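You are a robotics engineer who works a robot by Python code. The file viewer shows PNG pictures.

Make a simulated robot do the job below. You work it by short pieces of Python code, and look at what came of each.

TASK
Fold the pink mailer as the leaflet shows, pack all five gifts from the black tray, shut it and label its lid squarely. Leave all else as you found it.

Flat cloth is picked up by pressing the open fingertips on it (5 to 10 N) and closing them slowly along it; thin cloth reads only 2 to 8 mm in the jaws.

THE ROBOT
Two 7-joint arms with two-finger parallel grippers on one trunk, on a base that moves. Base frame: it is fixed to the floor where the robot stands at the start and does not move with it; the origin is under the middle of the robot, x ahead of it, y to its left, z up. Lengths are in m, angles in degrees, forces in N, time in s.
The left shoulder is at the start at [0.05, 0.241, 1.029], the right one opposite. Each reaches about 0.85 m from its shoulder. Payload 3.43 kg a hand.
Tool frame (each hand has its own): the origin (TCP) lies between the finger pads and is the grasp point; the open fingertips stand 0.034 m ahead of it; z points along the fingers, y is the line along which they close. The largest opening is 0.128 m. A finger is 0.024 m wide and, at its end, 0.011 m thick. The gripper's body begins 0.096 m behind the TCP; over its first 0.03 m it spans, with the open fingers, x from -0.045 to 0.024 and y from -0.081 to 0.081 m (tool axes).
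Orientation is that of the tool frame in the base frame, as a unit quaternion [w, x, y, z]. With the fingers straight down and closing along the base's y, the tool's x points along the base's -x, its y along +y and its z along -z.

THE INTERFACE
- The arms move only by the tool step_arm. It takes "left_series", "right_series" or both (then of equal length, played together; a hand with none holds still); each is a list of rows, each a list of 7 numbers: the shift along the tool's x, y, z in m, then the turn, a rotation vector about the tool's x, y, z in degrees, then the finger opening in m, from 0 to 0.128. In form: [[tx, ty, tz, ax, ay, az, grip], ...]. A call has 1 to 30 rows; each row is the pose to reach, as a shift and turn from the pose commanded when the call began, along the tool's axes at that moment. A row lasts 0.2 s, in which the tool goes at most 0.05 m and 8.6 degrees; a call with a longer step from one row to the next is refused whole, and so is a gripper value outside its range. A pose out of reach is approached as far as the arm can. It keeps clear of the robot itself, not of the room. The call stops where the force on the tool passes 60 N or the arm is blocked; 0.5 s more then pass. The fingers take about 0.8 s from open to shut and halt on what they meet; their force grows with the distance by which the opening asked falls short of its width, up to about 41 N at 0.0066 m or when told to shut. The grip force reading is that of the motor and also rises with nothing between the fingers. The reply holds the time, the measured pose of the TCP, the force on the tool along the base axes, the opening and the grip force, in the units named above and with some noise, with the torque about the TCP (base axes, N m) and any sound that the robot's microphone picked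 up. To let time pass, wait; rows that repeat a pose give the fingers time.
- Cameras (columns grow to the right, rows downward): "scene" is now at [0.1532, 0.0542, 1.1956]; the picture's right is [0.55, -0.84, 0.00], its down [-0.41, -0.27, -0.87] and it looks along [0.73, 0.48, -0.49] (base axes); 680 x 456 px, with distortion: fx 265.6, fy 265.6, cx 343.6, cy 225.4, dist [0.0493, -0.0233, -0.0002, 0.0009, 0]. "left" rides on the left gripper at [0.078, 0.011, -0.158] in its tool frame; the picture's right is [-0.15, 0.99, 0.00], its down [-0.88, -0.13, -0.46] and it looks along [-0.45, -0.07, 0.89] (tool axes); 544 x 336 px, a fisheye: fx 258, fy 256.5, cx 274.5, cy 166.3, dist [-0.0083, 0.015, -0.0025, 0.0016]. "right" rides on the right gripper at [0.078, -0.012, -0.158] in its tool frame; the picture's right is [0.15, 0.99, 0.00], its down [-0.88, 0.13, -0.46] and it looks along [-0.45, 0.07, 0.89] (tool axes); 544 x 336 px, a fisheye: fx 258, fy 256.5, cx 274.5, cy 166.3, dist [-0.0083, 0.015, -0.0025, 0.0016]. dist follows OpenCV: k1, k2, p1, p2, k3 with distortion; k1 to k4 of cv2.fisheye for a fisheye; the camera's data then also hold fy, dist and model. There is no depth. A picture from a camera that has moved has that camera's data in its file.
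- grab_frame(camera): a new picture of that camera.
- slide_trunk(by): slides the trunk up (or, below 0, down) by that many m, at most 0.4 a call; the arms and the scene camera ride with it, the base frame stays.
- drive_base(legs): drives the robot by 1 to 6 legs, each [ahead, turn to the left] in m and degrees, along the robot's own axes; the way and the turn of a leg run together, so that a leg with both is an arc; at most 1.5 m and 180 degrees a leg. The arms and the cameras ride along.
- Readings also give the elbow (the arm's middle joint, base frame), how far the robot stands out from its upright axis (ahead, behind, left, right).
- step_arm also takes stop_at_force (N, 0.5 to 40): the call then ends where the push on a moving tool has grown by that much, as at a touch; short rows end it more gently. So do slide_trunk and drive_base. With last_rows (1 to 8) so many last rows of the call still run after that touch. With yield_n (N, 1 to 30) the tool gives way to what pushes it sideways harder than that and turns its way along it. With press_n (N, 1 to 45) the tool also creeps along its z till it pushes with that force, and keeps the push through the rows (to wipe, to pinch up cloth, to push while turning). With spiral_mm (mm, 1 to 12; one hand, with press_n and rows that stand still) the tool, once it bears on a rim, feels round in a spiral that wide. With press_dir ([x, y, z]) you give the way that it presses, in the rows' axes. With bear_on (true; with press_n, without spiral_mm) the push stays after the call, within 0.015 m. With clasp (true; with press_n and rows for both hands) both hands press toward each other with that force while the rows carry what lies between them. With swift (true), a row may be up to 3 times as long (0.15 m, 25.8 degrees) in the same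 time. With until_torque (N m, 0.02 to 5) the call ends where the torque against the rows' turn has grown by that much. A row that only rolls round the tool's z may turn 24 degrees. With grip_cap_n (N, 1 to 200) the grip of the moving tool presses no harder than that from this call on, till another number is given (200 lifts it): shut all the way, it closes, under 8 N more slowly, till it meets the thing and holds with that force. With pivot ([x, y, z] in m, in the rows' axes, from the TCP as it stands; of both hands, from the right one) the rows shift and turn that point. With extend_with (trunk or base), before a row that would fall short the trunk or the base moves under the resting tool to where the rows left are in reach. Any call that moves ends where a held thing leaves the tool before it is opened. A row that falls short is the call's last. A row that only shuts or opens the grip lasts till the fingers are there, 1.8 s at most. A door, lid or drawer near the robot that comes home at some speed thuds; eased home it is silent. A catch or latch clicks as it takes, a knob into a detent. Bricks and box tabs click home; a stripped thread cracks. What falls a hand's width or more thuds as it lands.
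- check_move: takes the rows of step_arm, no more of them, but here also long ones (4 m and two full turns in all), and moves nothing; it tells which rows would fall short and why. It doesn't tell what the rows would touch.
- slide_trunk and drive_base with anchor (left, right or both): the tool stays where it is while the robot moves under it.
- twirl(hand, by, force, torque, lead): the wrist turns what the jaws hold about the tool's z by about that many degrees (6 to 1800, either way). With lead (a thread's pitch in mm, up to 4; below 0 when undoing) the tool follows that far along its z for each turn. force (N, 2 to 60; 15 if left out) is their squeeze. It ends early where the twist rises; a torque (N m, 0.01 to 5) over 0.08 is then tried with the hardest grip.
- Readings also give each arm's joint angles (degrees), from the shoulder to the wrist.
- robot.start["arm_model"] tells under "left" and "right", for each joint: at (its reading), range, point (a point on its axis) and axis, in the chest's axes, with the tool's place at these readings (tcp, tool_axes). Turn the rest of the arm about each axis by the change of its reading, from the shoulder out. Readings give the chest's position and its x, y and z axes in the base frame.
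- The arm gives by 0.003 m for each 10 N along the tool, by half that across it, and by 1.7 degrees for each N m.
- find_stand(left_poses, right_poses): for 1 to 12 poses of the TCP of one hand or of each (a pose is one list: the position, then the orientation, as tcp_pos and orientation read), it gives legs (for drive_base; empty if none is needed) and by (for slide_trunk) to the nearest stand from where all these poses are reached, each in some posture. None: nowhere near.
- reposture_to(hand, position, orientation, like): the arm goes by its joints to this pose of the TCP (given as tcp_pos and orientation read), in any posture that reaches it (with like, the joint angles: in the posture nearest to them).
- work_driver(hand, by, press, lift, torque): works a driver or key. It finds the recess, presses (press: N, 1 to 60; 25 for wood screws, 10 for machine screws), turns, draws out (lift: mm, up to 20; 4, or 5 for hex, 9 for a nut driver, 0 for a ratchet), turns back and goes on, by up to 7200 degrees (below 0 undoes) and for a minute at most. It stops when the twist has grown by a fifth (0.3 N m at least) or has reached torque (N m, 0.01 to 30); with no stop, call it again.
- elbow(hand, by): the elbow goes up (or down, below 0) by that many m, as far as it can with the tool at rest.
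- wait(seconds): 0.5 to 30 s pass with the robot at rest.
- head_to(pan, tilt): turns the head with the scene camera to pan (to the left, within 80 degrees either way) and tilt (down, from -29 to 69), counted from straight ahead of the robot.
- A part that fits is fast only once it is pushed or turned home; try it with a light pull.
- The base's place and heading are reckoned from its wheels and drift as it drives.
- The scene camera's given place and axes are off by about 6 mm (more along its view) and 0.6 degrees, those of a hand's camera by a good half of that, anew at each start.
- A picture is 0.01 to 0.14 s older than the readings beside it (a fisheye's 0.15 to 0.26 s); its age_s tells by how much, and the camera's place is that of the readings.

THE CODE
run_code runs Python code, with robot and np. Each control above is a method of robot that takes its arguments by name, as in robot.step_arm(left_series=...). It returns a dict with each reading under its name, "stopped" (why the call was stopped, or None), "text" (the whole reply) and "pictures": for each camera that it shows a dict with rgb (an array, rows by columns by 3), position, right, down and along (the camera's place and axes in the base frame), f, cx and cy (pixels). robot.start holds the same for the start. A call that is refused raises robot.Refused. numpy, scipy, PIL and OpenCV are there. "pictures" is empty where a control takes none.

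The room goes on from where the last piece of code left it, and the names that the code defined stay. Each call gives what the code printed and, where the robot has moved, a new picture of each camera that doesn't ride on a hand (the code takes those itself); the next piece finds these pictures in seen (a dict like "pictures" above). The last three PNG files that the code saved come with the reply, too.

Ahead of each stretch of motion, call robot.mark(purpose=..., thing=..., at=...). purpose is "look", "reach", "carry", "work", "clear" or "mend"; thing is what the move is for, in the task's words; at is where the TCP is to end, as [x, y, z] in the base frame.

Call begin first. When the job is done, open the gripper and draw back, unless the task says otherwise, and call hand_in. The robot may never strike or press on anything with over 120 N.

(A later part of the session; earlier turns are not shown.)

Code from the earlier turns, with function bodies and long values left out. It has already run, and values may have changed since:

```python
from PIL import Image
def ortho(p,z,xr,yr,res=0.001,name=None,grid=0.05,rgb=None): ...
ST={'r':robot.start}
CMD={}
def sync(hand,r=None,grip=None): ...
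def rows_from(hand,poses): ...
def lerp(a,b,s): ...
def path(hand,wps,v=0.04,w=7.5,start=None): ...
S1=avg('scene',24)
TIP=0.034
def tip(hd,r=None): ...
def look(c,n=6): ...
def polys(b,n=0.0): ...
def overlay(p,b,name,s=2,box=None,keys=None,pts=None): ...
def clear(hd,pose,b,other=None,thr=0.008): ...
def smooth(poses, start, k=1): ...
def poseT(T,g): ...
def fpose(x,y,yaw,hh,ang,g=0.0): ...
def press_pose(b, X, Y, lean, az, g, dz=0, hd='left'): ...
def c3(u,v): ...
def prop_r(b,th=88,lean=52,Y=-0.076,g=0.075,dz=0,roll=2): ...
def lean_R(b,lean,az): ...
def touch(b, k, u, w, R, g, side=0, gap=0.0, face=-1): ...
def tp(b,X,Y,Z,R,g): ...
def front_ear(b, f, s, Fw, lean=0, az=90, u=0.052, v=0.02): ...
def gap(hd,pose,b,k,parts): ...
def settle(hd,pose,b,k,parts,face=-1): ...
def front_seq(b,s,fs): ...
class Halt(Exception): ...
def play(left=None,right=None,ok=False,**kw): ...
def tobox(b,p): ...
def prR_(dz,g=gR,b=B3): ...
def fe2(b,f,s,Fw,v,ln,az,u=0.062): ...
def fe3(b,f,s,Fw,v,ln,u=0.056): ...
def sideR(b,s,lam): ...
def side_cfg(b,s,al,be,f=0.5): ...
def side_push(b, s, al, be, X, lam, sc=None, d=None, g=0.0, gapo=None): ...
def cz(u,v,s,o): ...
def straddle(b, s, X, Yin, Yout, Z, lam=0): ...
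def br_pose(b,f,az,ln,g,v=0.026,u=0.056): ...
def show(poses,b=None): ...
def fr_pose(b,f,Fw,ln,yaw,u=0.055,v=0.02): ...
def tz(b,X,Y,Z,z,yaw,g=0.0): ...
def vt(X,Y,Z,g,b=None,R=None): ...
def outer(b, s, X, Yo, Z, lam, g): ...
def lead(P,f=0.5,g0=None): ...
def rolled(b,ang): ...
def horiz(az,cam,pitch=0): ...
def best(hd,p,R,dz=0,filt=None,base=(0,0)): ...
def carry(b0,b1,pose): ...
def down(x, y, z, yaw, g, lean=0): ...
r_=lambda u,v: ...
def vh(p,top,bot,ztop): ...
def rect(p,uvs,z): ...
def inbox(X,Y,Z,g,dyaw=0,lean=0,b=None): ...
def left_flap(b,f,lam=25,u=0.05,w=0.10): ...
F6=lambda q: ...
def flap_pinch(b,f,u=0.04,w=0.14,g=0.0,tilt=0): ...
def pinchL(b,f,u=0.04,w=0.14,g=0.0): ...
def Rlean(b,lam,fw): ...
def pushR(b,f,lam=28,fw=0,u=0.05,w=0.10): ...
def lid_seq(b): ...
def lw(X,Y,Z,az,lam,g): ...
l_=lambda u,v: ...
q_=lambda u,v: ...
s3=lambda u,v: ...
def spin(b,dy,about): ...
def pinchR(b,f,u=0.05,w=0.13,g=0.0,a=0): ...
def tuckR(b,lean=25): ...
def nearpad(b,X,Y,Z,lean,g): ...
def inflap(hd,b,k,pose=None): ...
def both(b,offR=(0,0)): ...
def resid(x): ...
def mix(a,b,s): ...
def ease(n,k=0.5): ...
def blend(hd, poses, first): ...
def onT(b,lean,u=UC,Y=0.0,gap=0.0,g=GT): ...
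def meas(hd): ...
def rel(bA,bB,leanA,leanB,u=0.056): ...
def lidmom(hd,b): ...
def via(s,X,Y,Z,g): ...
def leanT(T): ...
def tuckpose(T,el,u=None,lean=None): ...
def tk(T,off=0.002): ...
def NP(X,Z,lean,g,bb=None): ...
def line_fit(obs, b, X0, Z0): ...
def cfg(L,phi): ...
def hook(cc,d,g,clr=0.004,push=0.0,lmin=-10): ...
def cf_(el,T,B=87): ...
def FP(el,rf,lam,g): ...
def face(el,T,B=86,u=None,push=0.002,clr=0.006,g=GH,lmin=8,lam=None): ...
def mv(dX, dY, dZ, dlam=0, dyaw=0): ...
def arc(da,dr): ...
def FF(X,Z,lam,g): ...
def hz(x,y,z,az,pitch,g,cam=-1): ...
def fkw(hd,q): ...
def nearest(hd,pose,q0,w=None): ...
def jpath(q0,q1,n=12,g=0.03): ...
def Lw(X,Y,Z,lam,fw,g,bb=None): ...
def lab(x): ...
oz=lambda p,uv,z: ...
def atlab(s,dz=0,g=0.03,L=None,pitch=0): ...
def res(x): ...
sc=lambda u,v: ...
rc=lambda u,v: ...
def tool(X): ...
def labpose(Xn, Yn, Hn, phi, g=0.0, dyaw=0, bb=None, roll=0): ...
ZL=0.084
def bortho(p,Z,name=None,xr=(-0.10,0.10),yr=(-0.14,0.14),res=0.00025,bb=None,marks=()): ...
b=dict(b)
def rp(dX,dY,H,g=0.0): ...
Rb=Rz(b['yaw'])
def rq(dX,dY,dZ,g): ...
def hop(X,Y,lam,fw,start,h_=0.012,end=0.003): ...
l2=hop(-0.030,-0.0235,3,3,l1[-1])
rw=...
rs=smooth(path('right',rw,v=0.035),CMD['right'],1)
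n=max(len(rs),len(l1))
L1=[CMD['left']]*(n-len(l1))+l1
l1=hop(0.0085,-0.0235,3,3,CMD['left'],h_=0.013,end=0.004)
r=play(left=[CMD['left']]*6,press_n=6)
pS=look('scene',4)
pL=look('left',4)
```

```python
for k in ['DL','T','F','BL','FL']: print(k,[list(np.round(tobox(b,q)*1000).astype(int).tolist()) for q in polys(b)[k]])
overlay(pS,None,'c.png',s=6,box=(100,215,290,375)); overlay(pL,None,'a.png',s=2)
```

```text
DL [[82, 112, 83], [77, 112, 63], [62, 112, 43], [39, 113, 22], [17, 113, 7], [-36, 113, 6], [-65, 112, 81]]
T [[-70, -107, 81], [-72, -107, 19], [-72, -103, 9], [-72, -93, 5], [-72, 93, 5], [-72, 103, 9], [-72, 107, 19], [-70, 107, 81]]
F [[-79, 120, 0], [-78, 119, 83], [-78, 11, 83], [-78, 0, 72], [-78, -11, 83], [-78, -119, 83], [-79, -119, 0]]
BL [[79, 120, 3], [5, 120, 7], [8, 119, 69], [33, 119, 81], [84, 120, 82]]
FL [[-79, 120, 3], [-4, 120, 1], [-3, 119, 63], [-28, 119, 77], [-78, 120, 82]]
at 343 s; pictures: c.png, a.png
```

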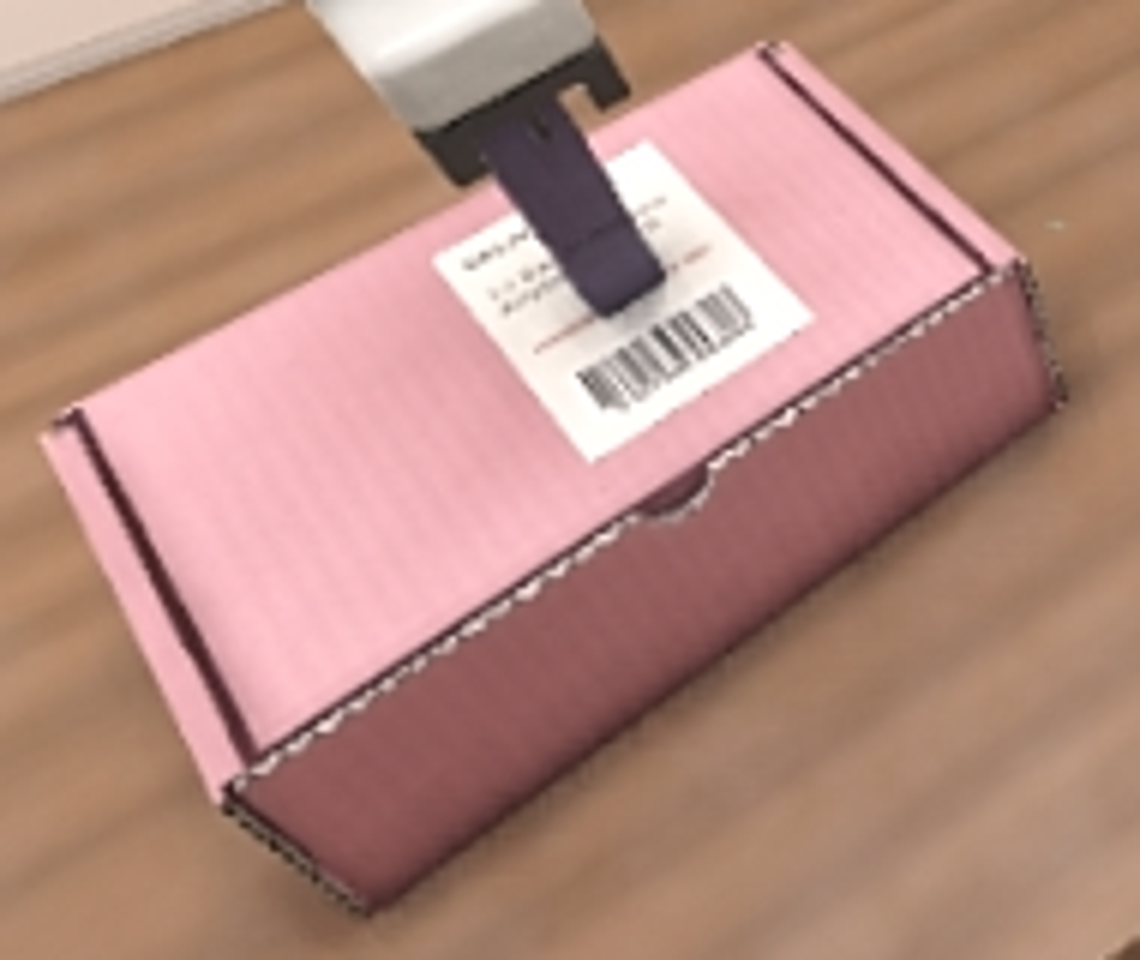

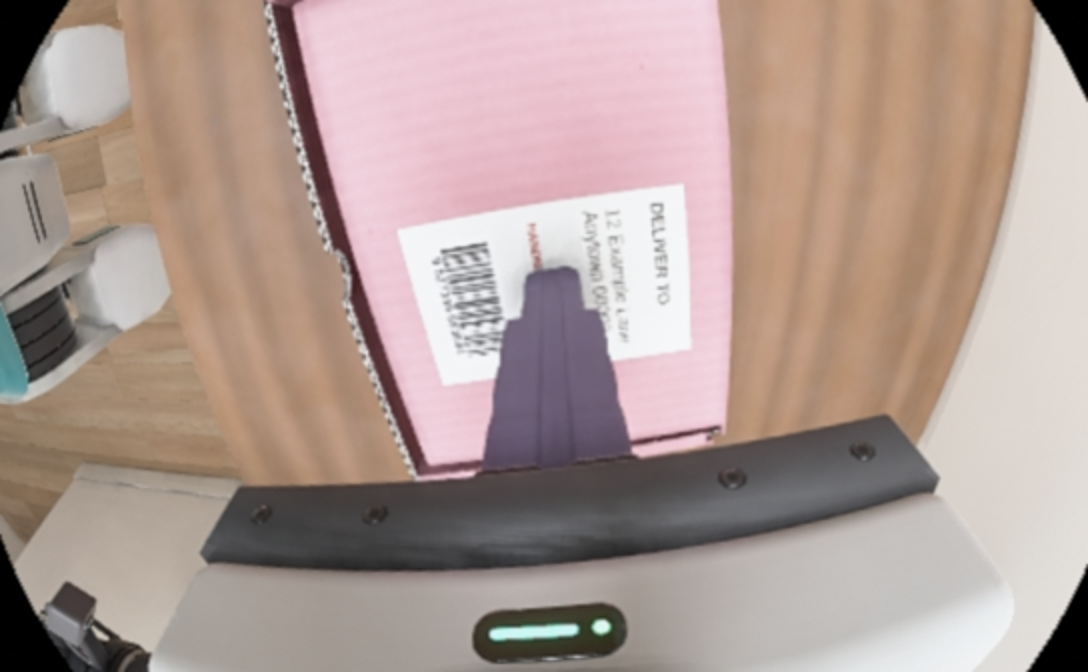

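```python
sync('left',ST['r'],grip=0.0)
l2=hop(-0.031,-0.0235,2,2,CMD['left'],h_=0.011,end=0.001)
print(robot.check_move(left_series=rows_from('left',l2))['text'])
robot.mark(purpose='work',thing='label',at=[float(v) for v in Lw(-0.031,-0.0235,ZL-0.003,2,2,0.0)[0]])
r=play(left=l2); print(tobox(b,tip('left')))
r=play(left=[CMD['left']]*6,press_n=6); print(tobox(b,tip('left')))
pS=look('scene',4);pL=look('left',4)
bortho(pS,0.0835,'c.png'); bortho(pL,0.082,'a.png')
```

```text
every row is in reach
  left pos [0.788  0.4026 0.9673] F [-0.3, 0.1, 0.5] T [0.05, 0.05, -0.01] w 0.0 ff 17.2 err [-0.   0.4 -3.2] 0.4
  > left joints allow a turn about the tool's z of: [150.0, -190.0]
  > stops so far: 1, the hardest at 63 N
[-0.0307 -0.023   0.0818]
  left pos [0.788  0.4025 0.9673] F [0.1, 0.0, 5.0] T [0.08, 0.04, -0.03] w 0.0 ff 17.2 err [0. 0. 0.] 0.0
  > left_mean force: [-0.29, 0.68, 5.13]
  > right_mean force: [0.02, -0.07, -0.09]
  > left joints allow a turn about the tool's z of: [150.0, -190.0]
  > stops so far: 1, the hardest at 63 N
[-0.0307 -0.0232  0.0819]
at 345 s; pictures: scene, c.png, a.png
```

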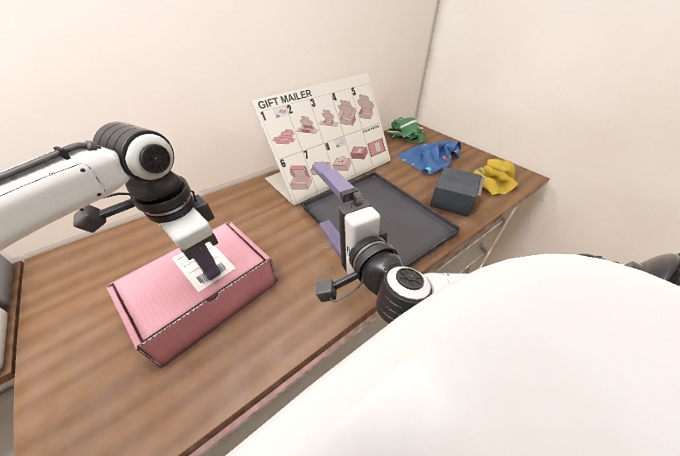

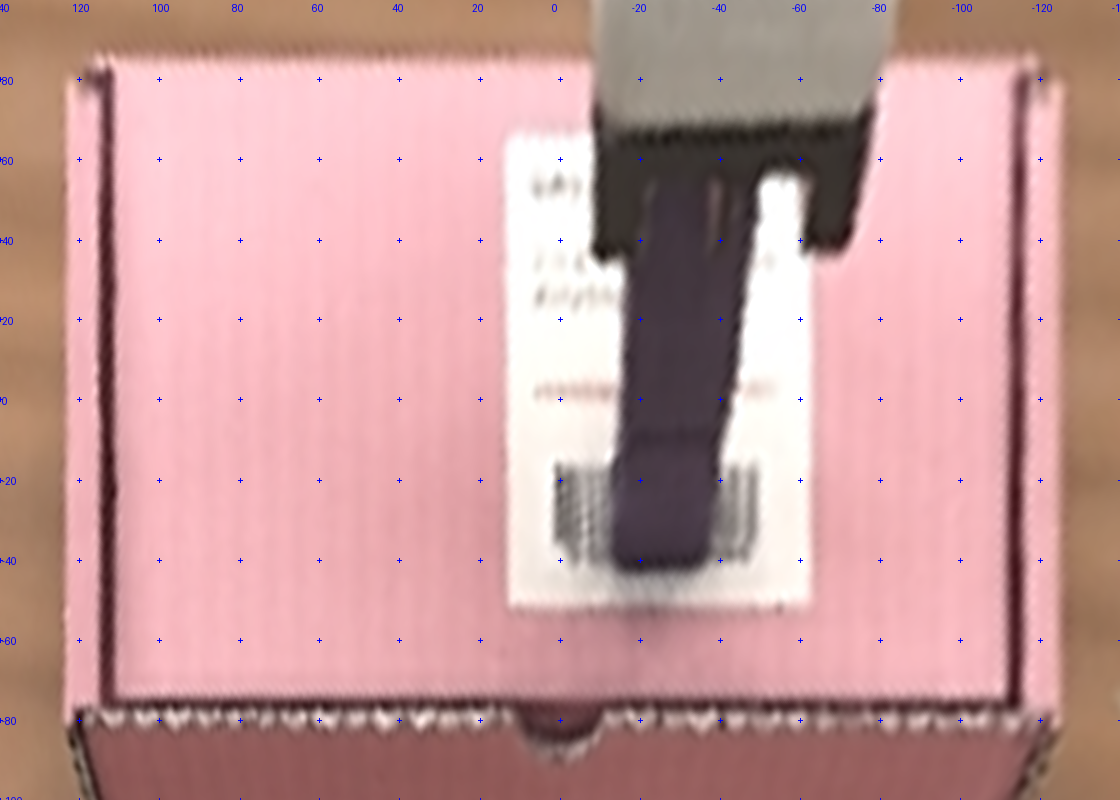

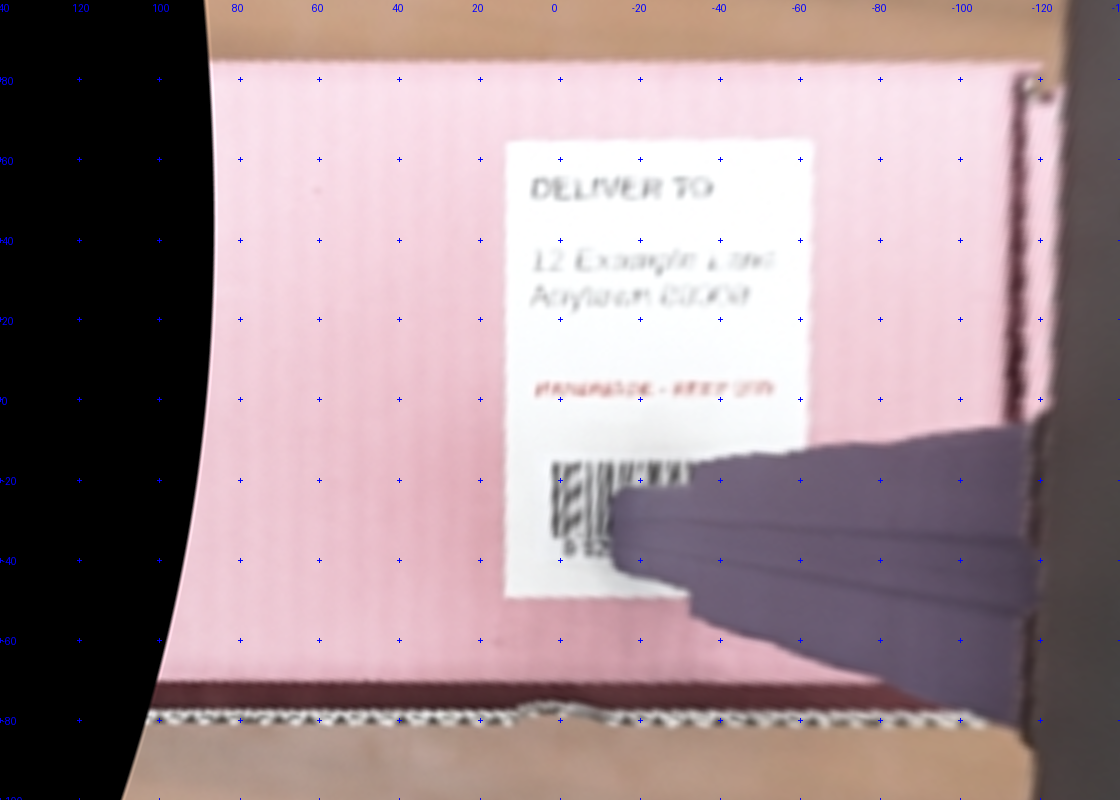

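```python
pL0,pS0=pL,pS
sync('left',ST['r'],grip=0.0); P0,R0,_=CMD['left']
ws=[(P0+Rb@np.array([-d,0,0]),R0,0.0) for d in (0,0,0,0.002,0.004,0.006,0.007)]
robot.mark(purpose='work',thing='label',at=[float(v) for v in ws[-1][0]])
r=play(left=ws,press_n=2.5); print(tobox(b,tip('left')))
pS=look('scene',6);pL=look('left',6)
bortho(pS,0.0835,'c.png'); bortho(pL,0.082,'a.png')
```

```text
left pos [0.7814 0.4013 0.9665] F [2.1, -0.5, 2.2] T [0.07, -0.03, 0.03] w 0.0 ff 16.9 err [0. 0. 0.] 0.0
  > left joints allow a turn about the tool's z of: [150.0, -190.0]
  > stops so far: 1, the hardest at 63 N
[-0.0374 -0.0234  0.0811]
at 347 s; pictures: scene, c.png, a.png
```

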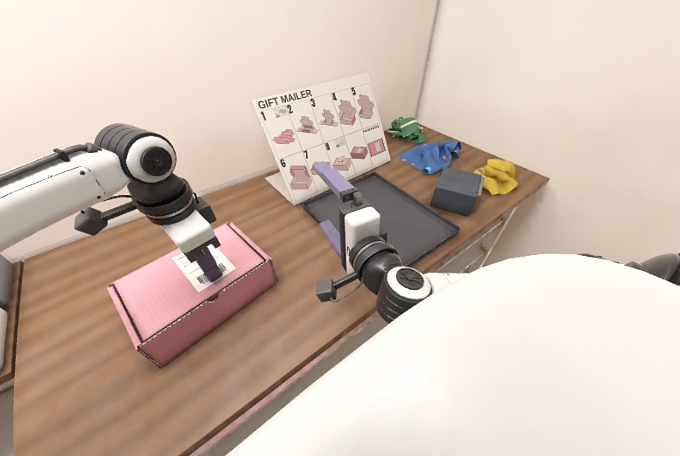

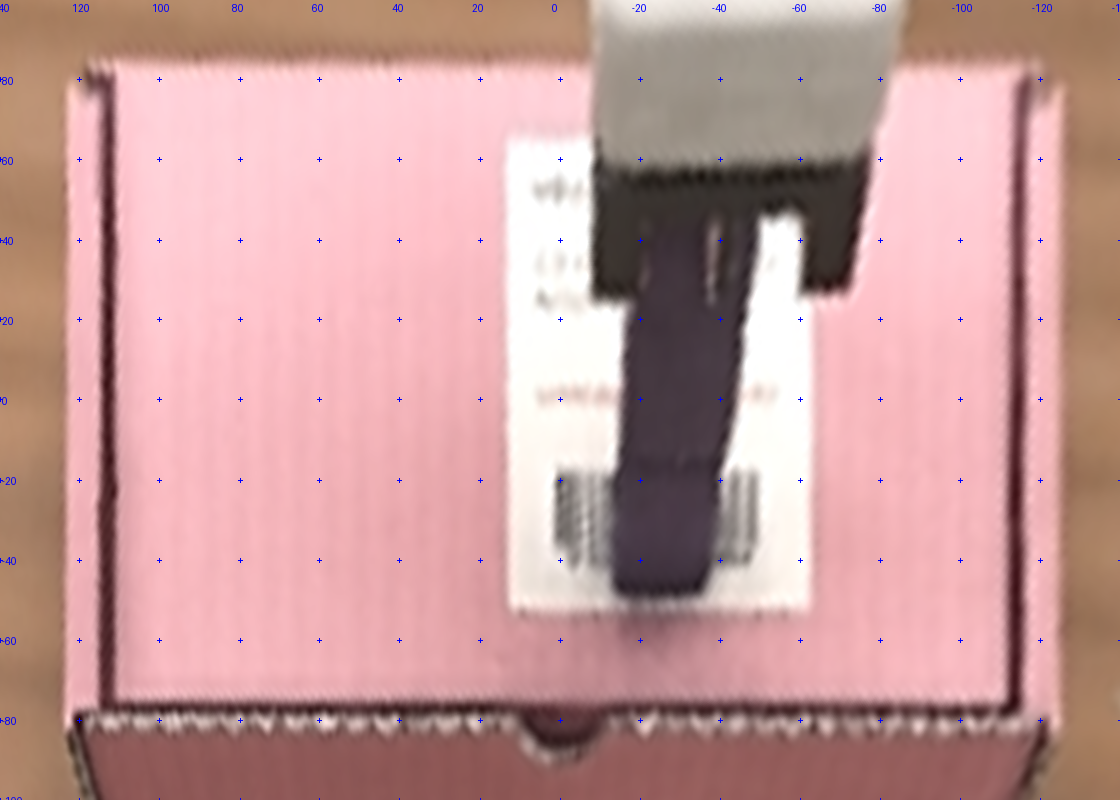

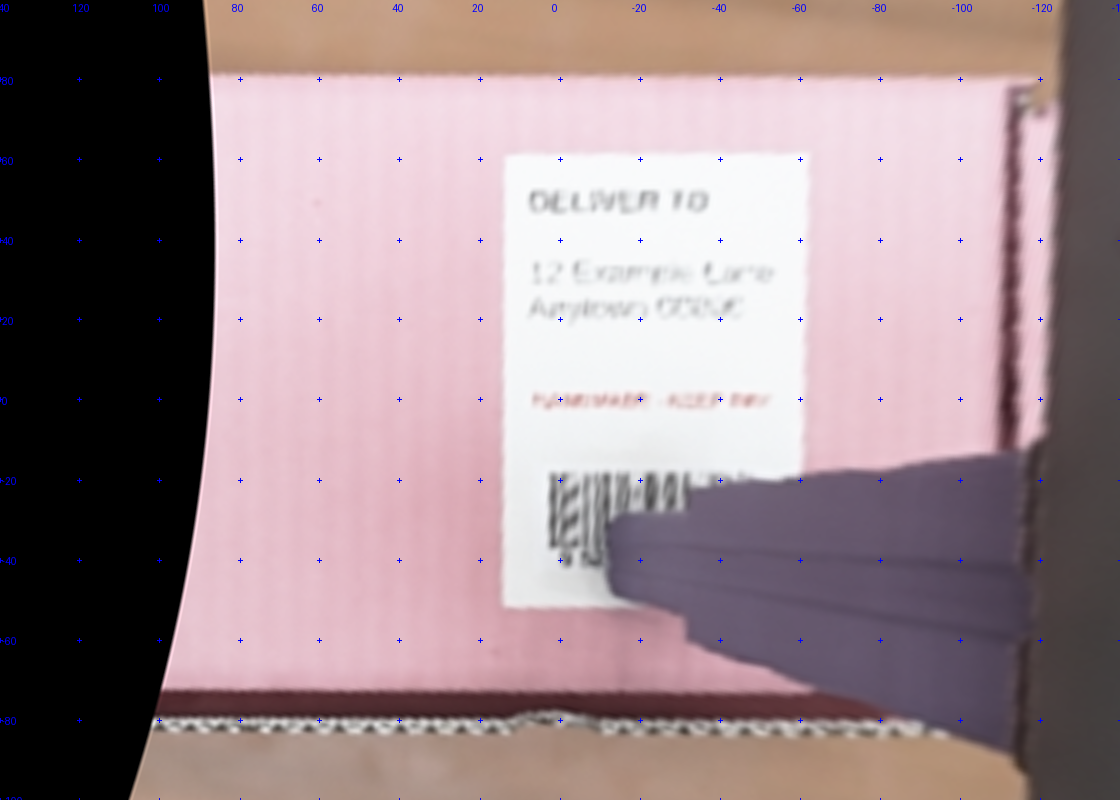

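```python
sync('left',ST['r'],grip=0.0); P0,R0,_=CMD['left']
lw=[(P0+np.array([0,0,0.025]),R0,0.0),Lw(-0.04,0.01,0.17,6,8,0.07),Lw(-0.05,0.07,0.24,8,14,0.128)]
ls=path('left',lw[:1],v=0.013); ls+=path('left',lw[1:],v=0.03,start=ls[-1]); ls=smooth(ls,CMD['left'],1)
t=robot.check_move(left_series=rows_from('left',ls))['text']; print(t,[clear('left',q,b,CMD['right'],0.004) for q in ls])
if t.startswith('every'):
    robot.mark(purpose='clear',thing='pink mailer',at=[float(v) for v in ls[-1][0]])
    r=play(left=ls+[ls[-1]]*2)
    pS=look('scene',8);pL=look('left',6);pR=look('right',4)
    overlay(pS,None,'c.png',s=2); bortho(pL,0.083,'a.png'); overlay(pS,None,'b.png',s=6,box=(100,215,290,375))
```

```text
every row is in reach [{}, {}, {}, {}, {}, {}, {}, {}, {}]
  left pos [0.7484 0.4931 1.1231] F [-0.6, -0.1, 0.1] T [0.02, 0.0, -0.02] w 0.128 ff 0.1 err [ 1.4 -0.7 -1.1] 0.3
  > left_mean force: [-0.28, 0.54, 0.1]
  > right_mean force: [-0.18, -0.04, 0.18]
  > left joints allow a turn about the tool's z of: [160.0, -180.0]
  > stops so far: 1, the hardest at 63 N
at 349 s; pictures: scene, c.png, a.png, b.png
```

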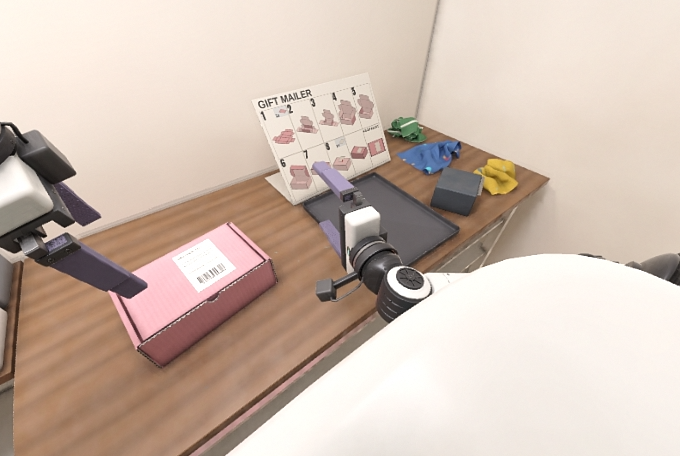

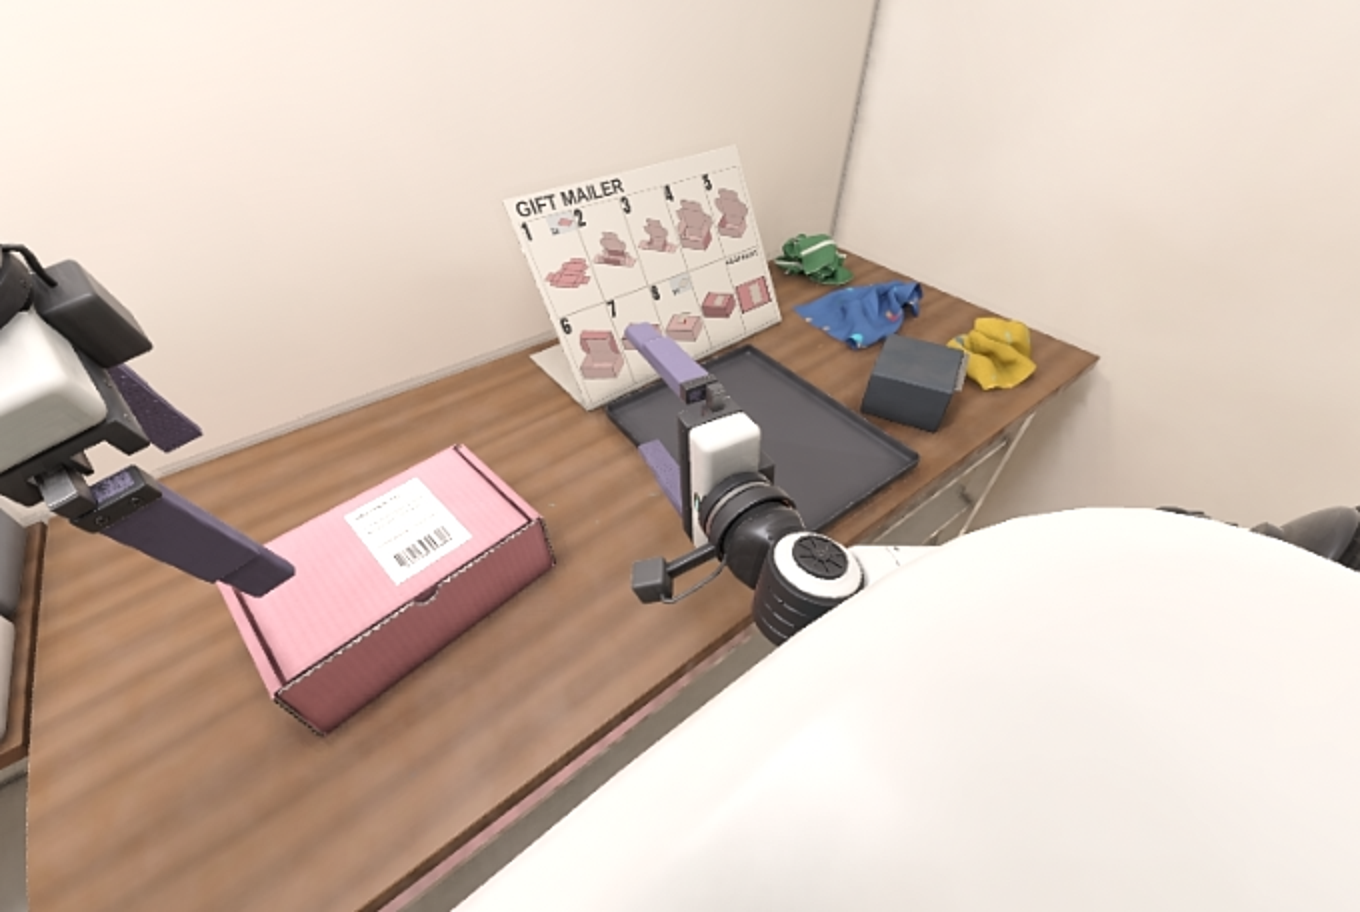

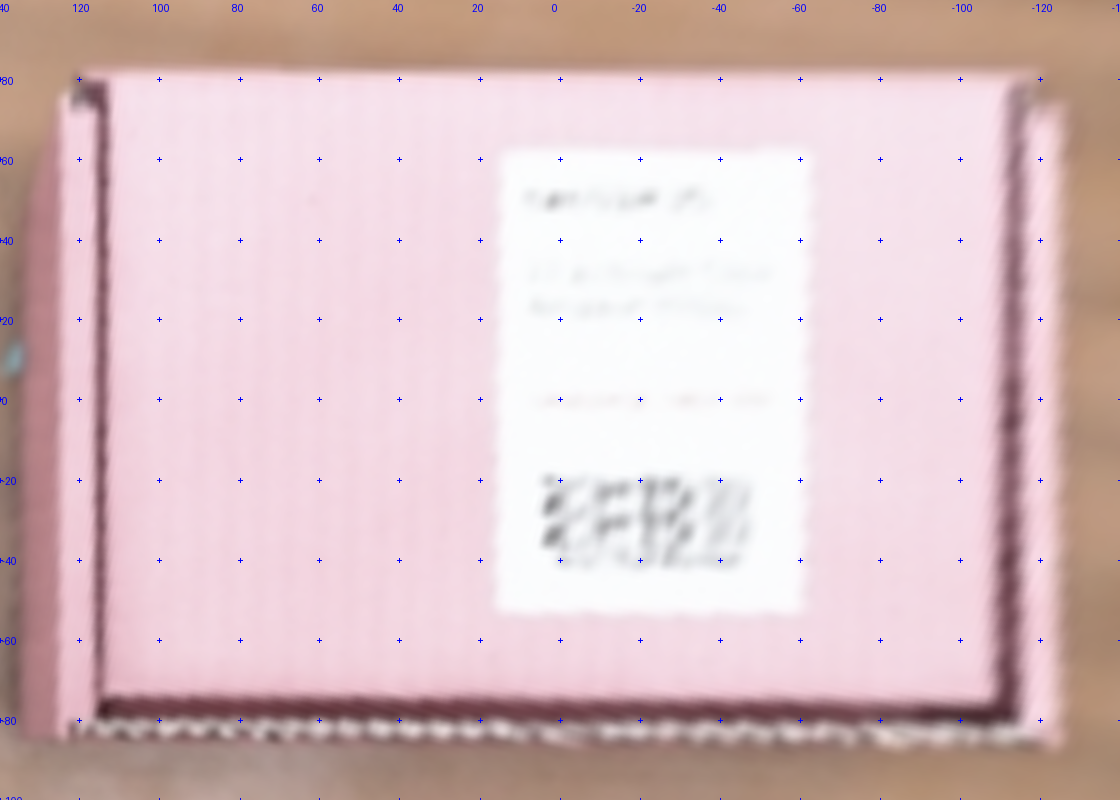

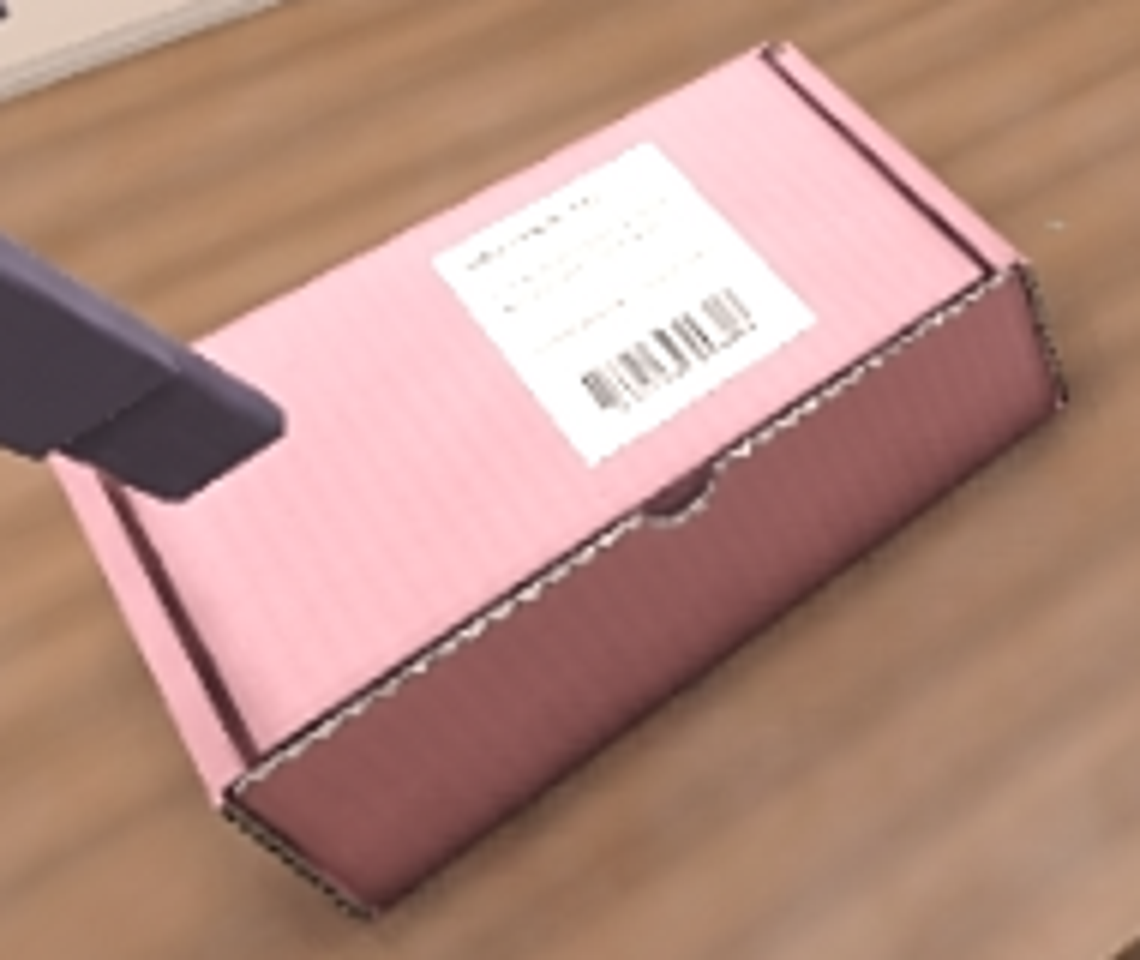

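```python
A=ortho(S1,0.86,(0.55,1.15),(-0.65,0.2),res=0.0012); B=ortho(pS,0.86,(0.55,1.15),(-0.65,0.2),res=0.0012)
Image.fromarray(np.vstack([A,B])).save('a.png')
```

```text
at 349 s; pictures: a.png
```

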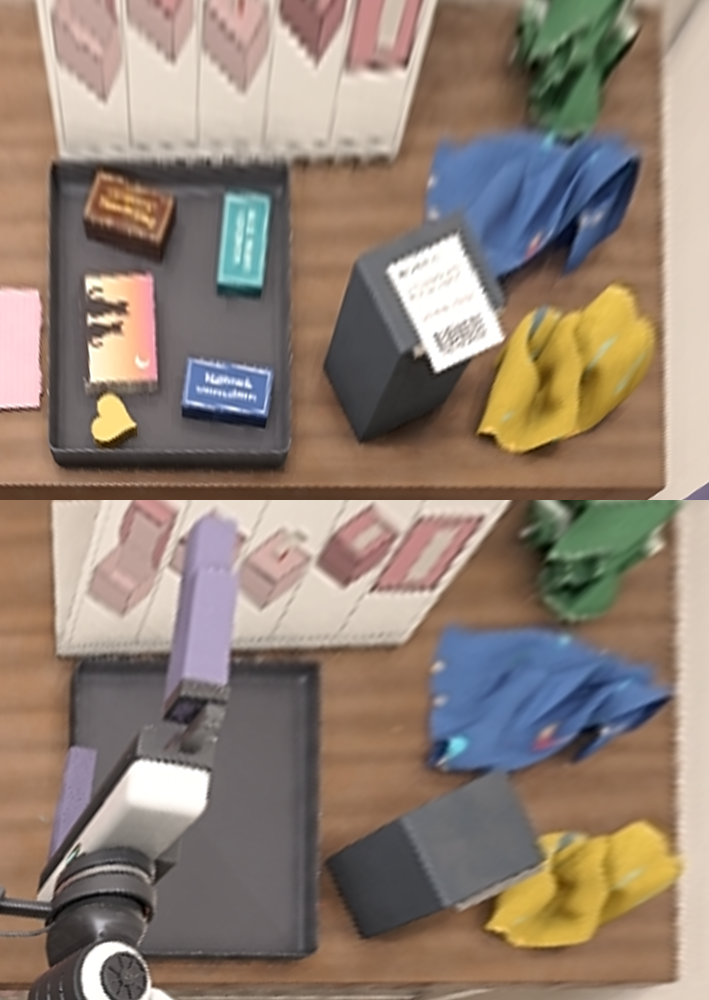

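Request:
hand_in()

```text
Handed in.
```

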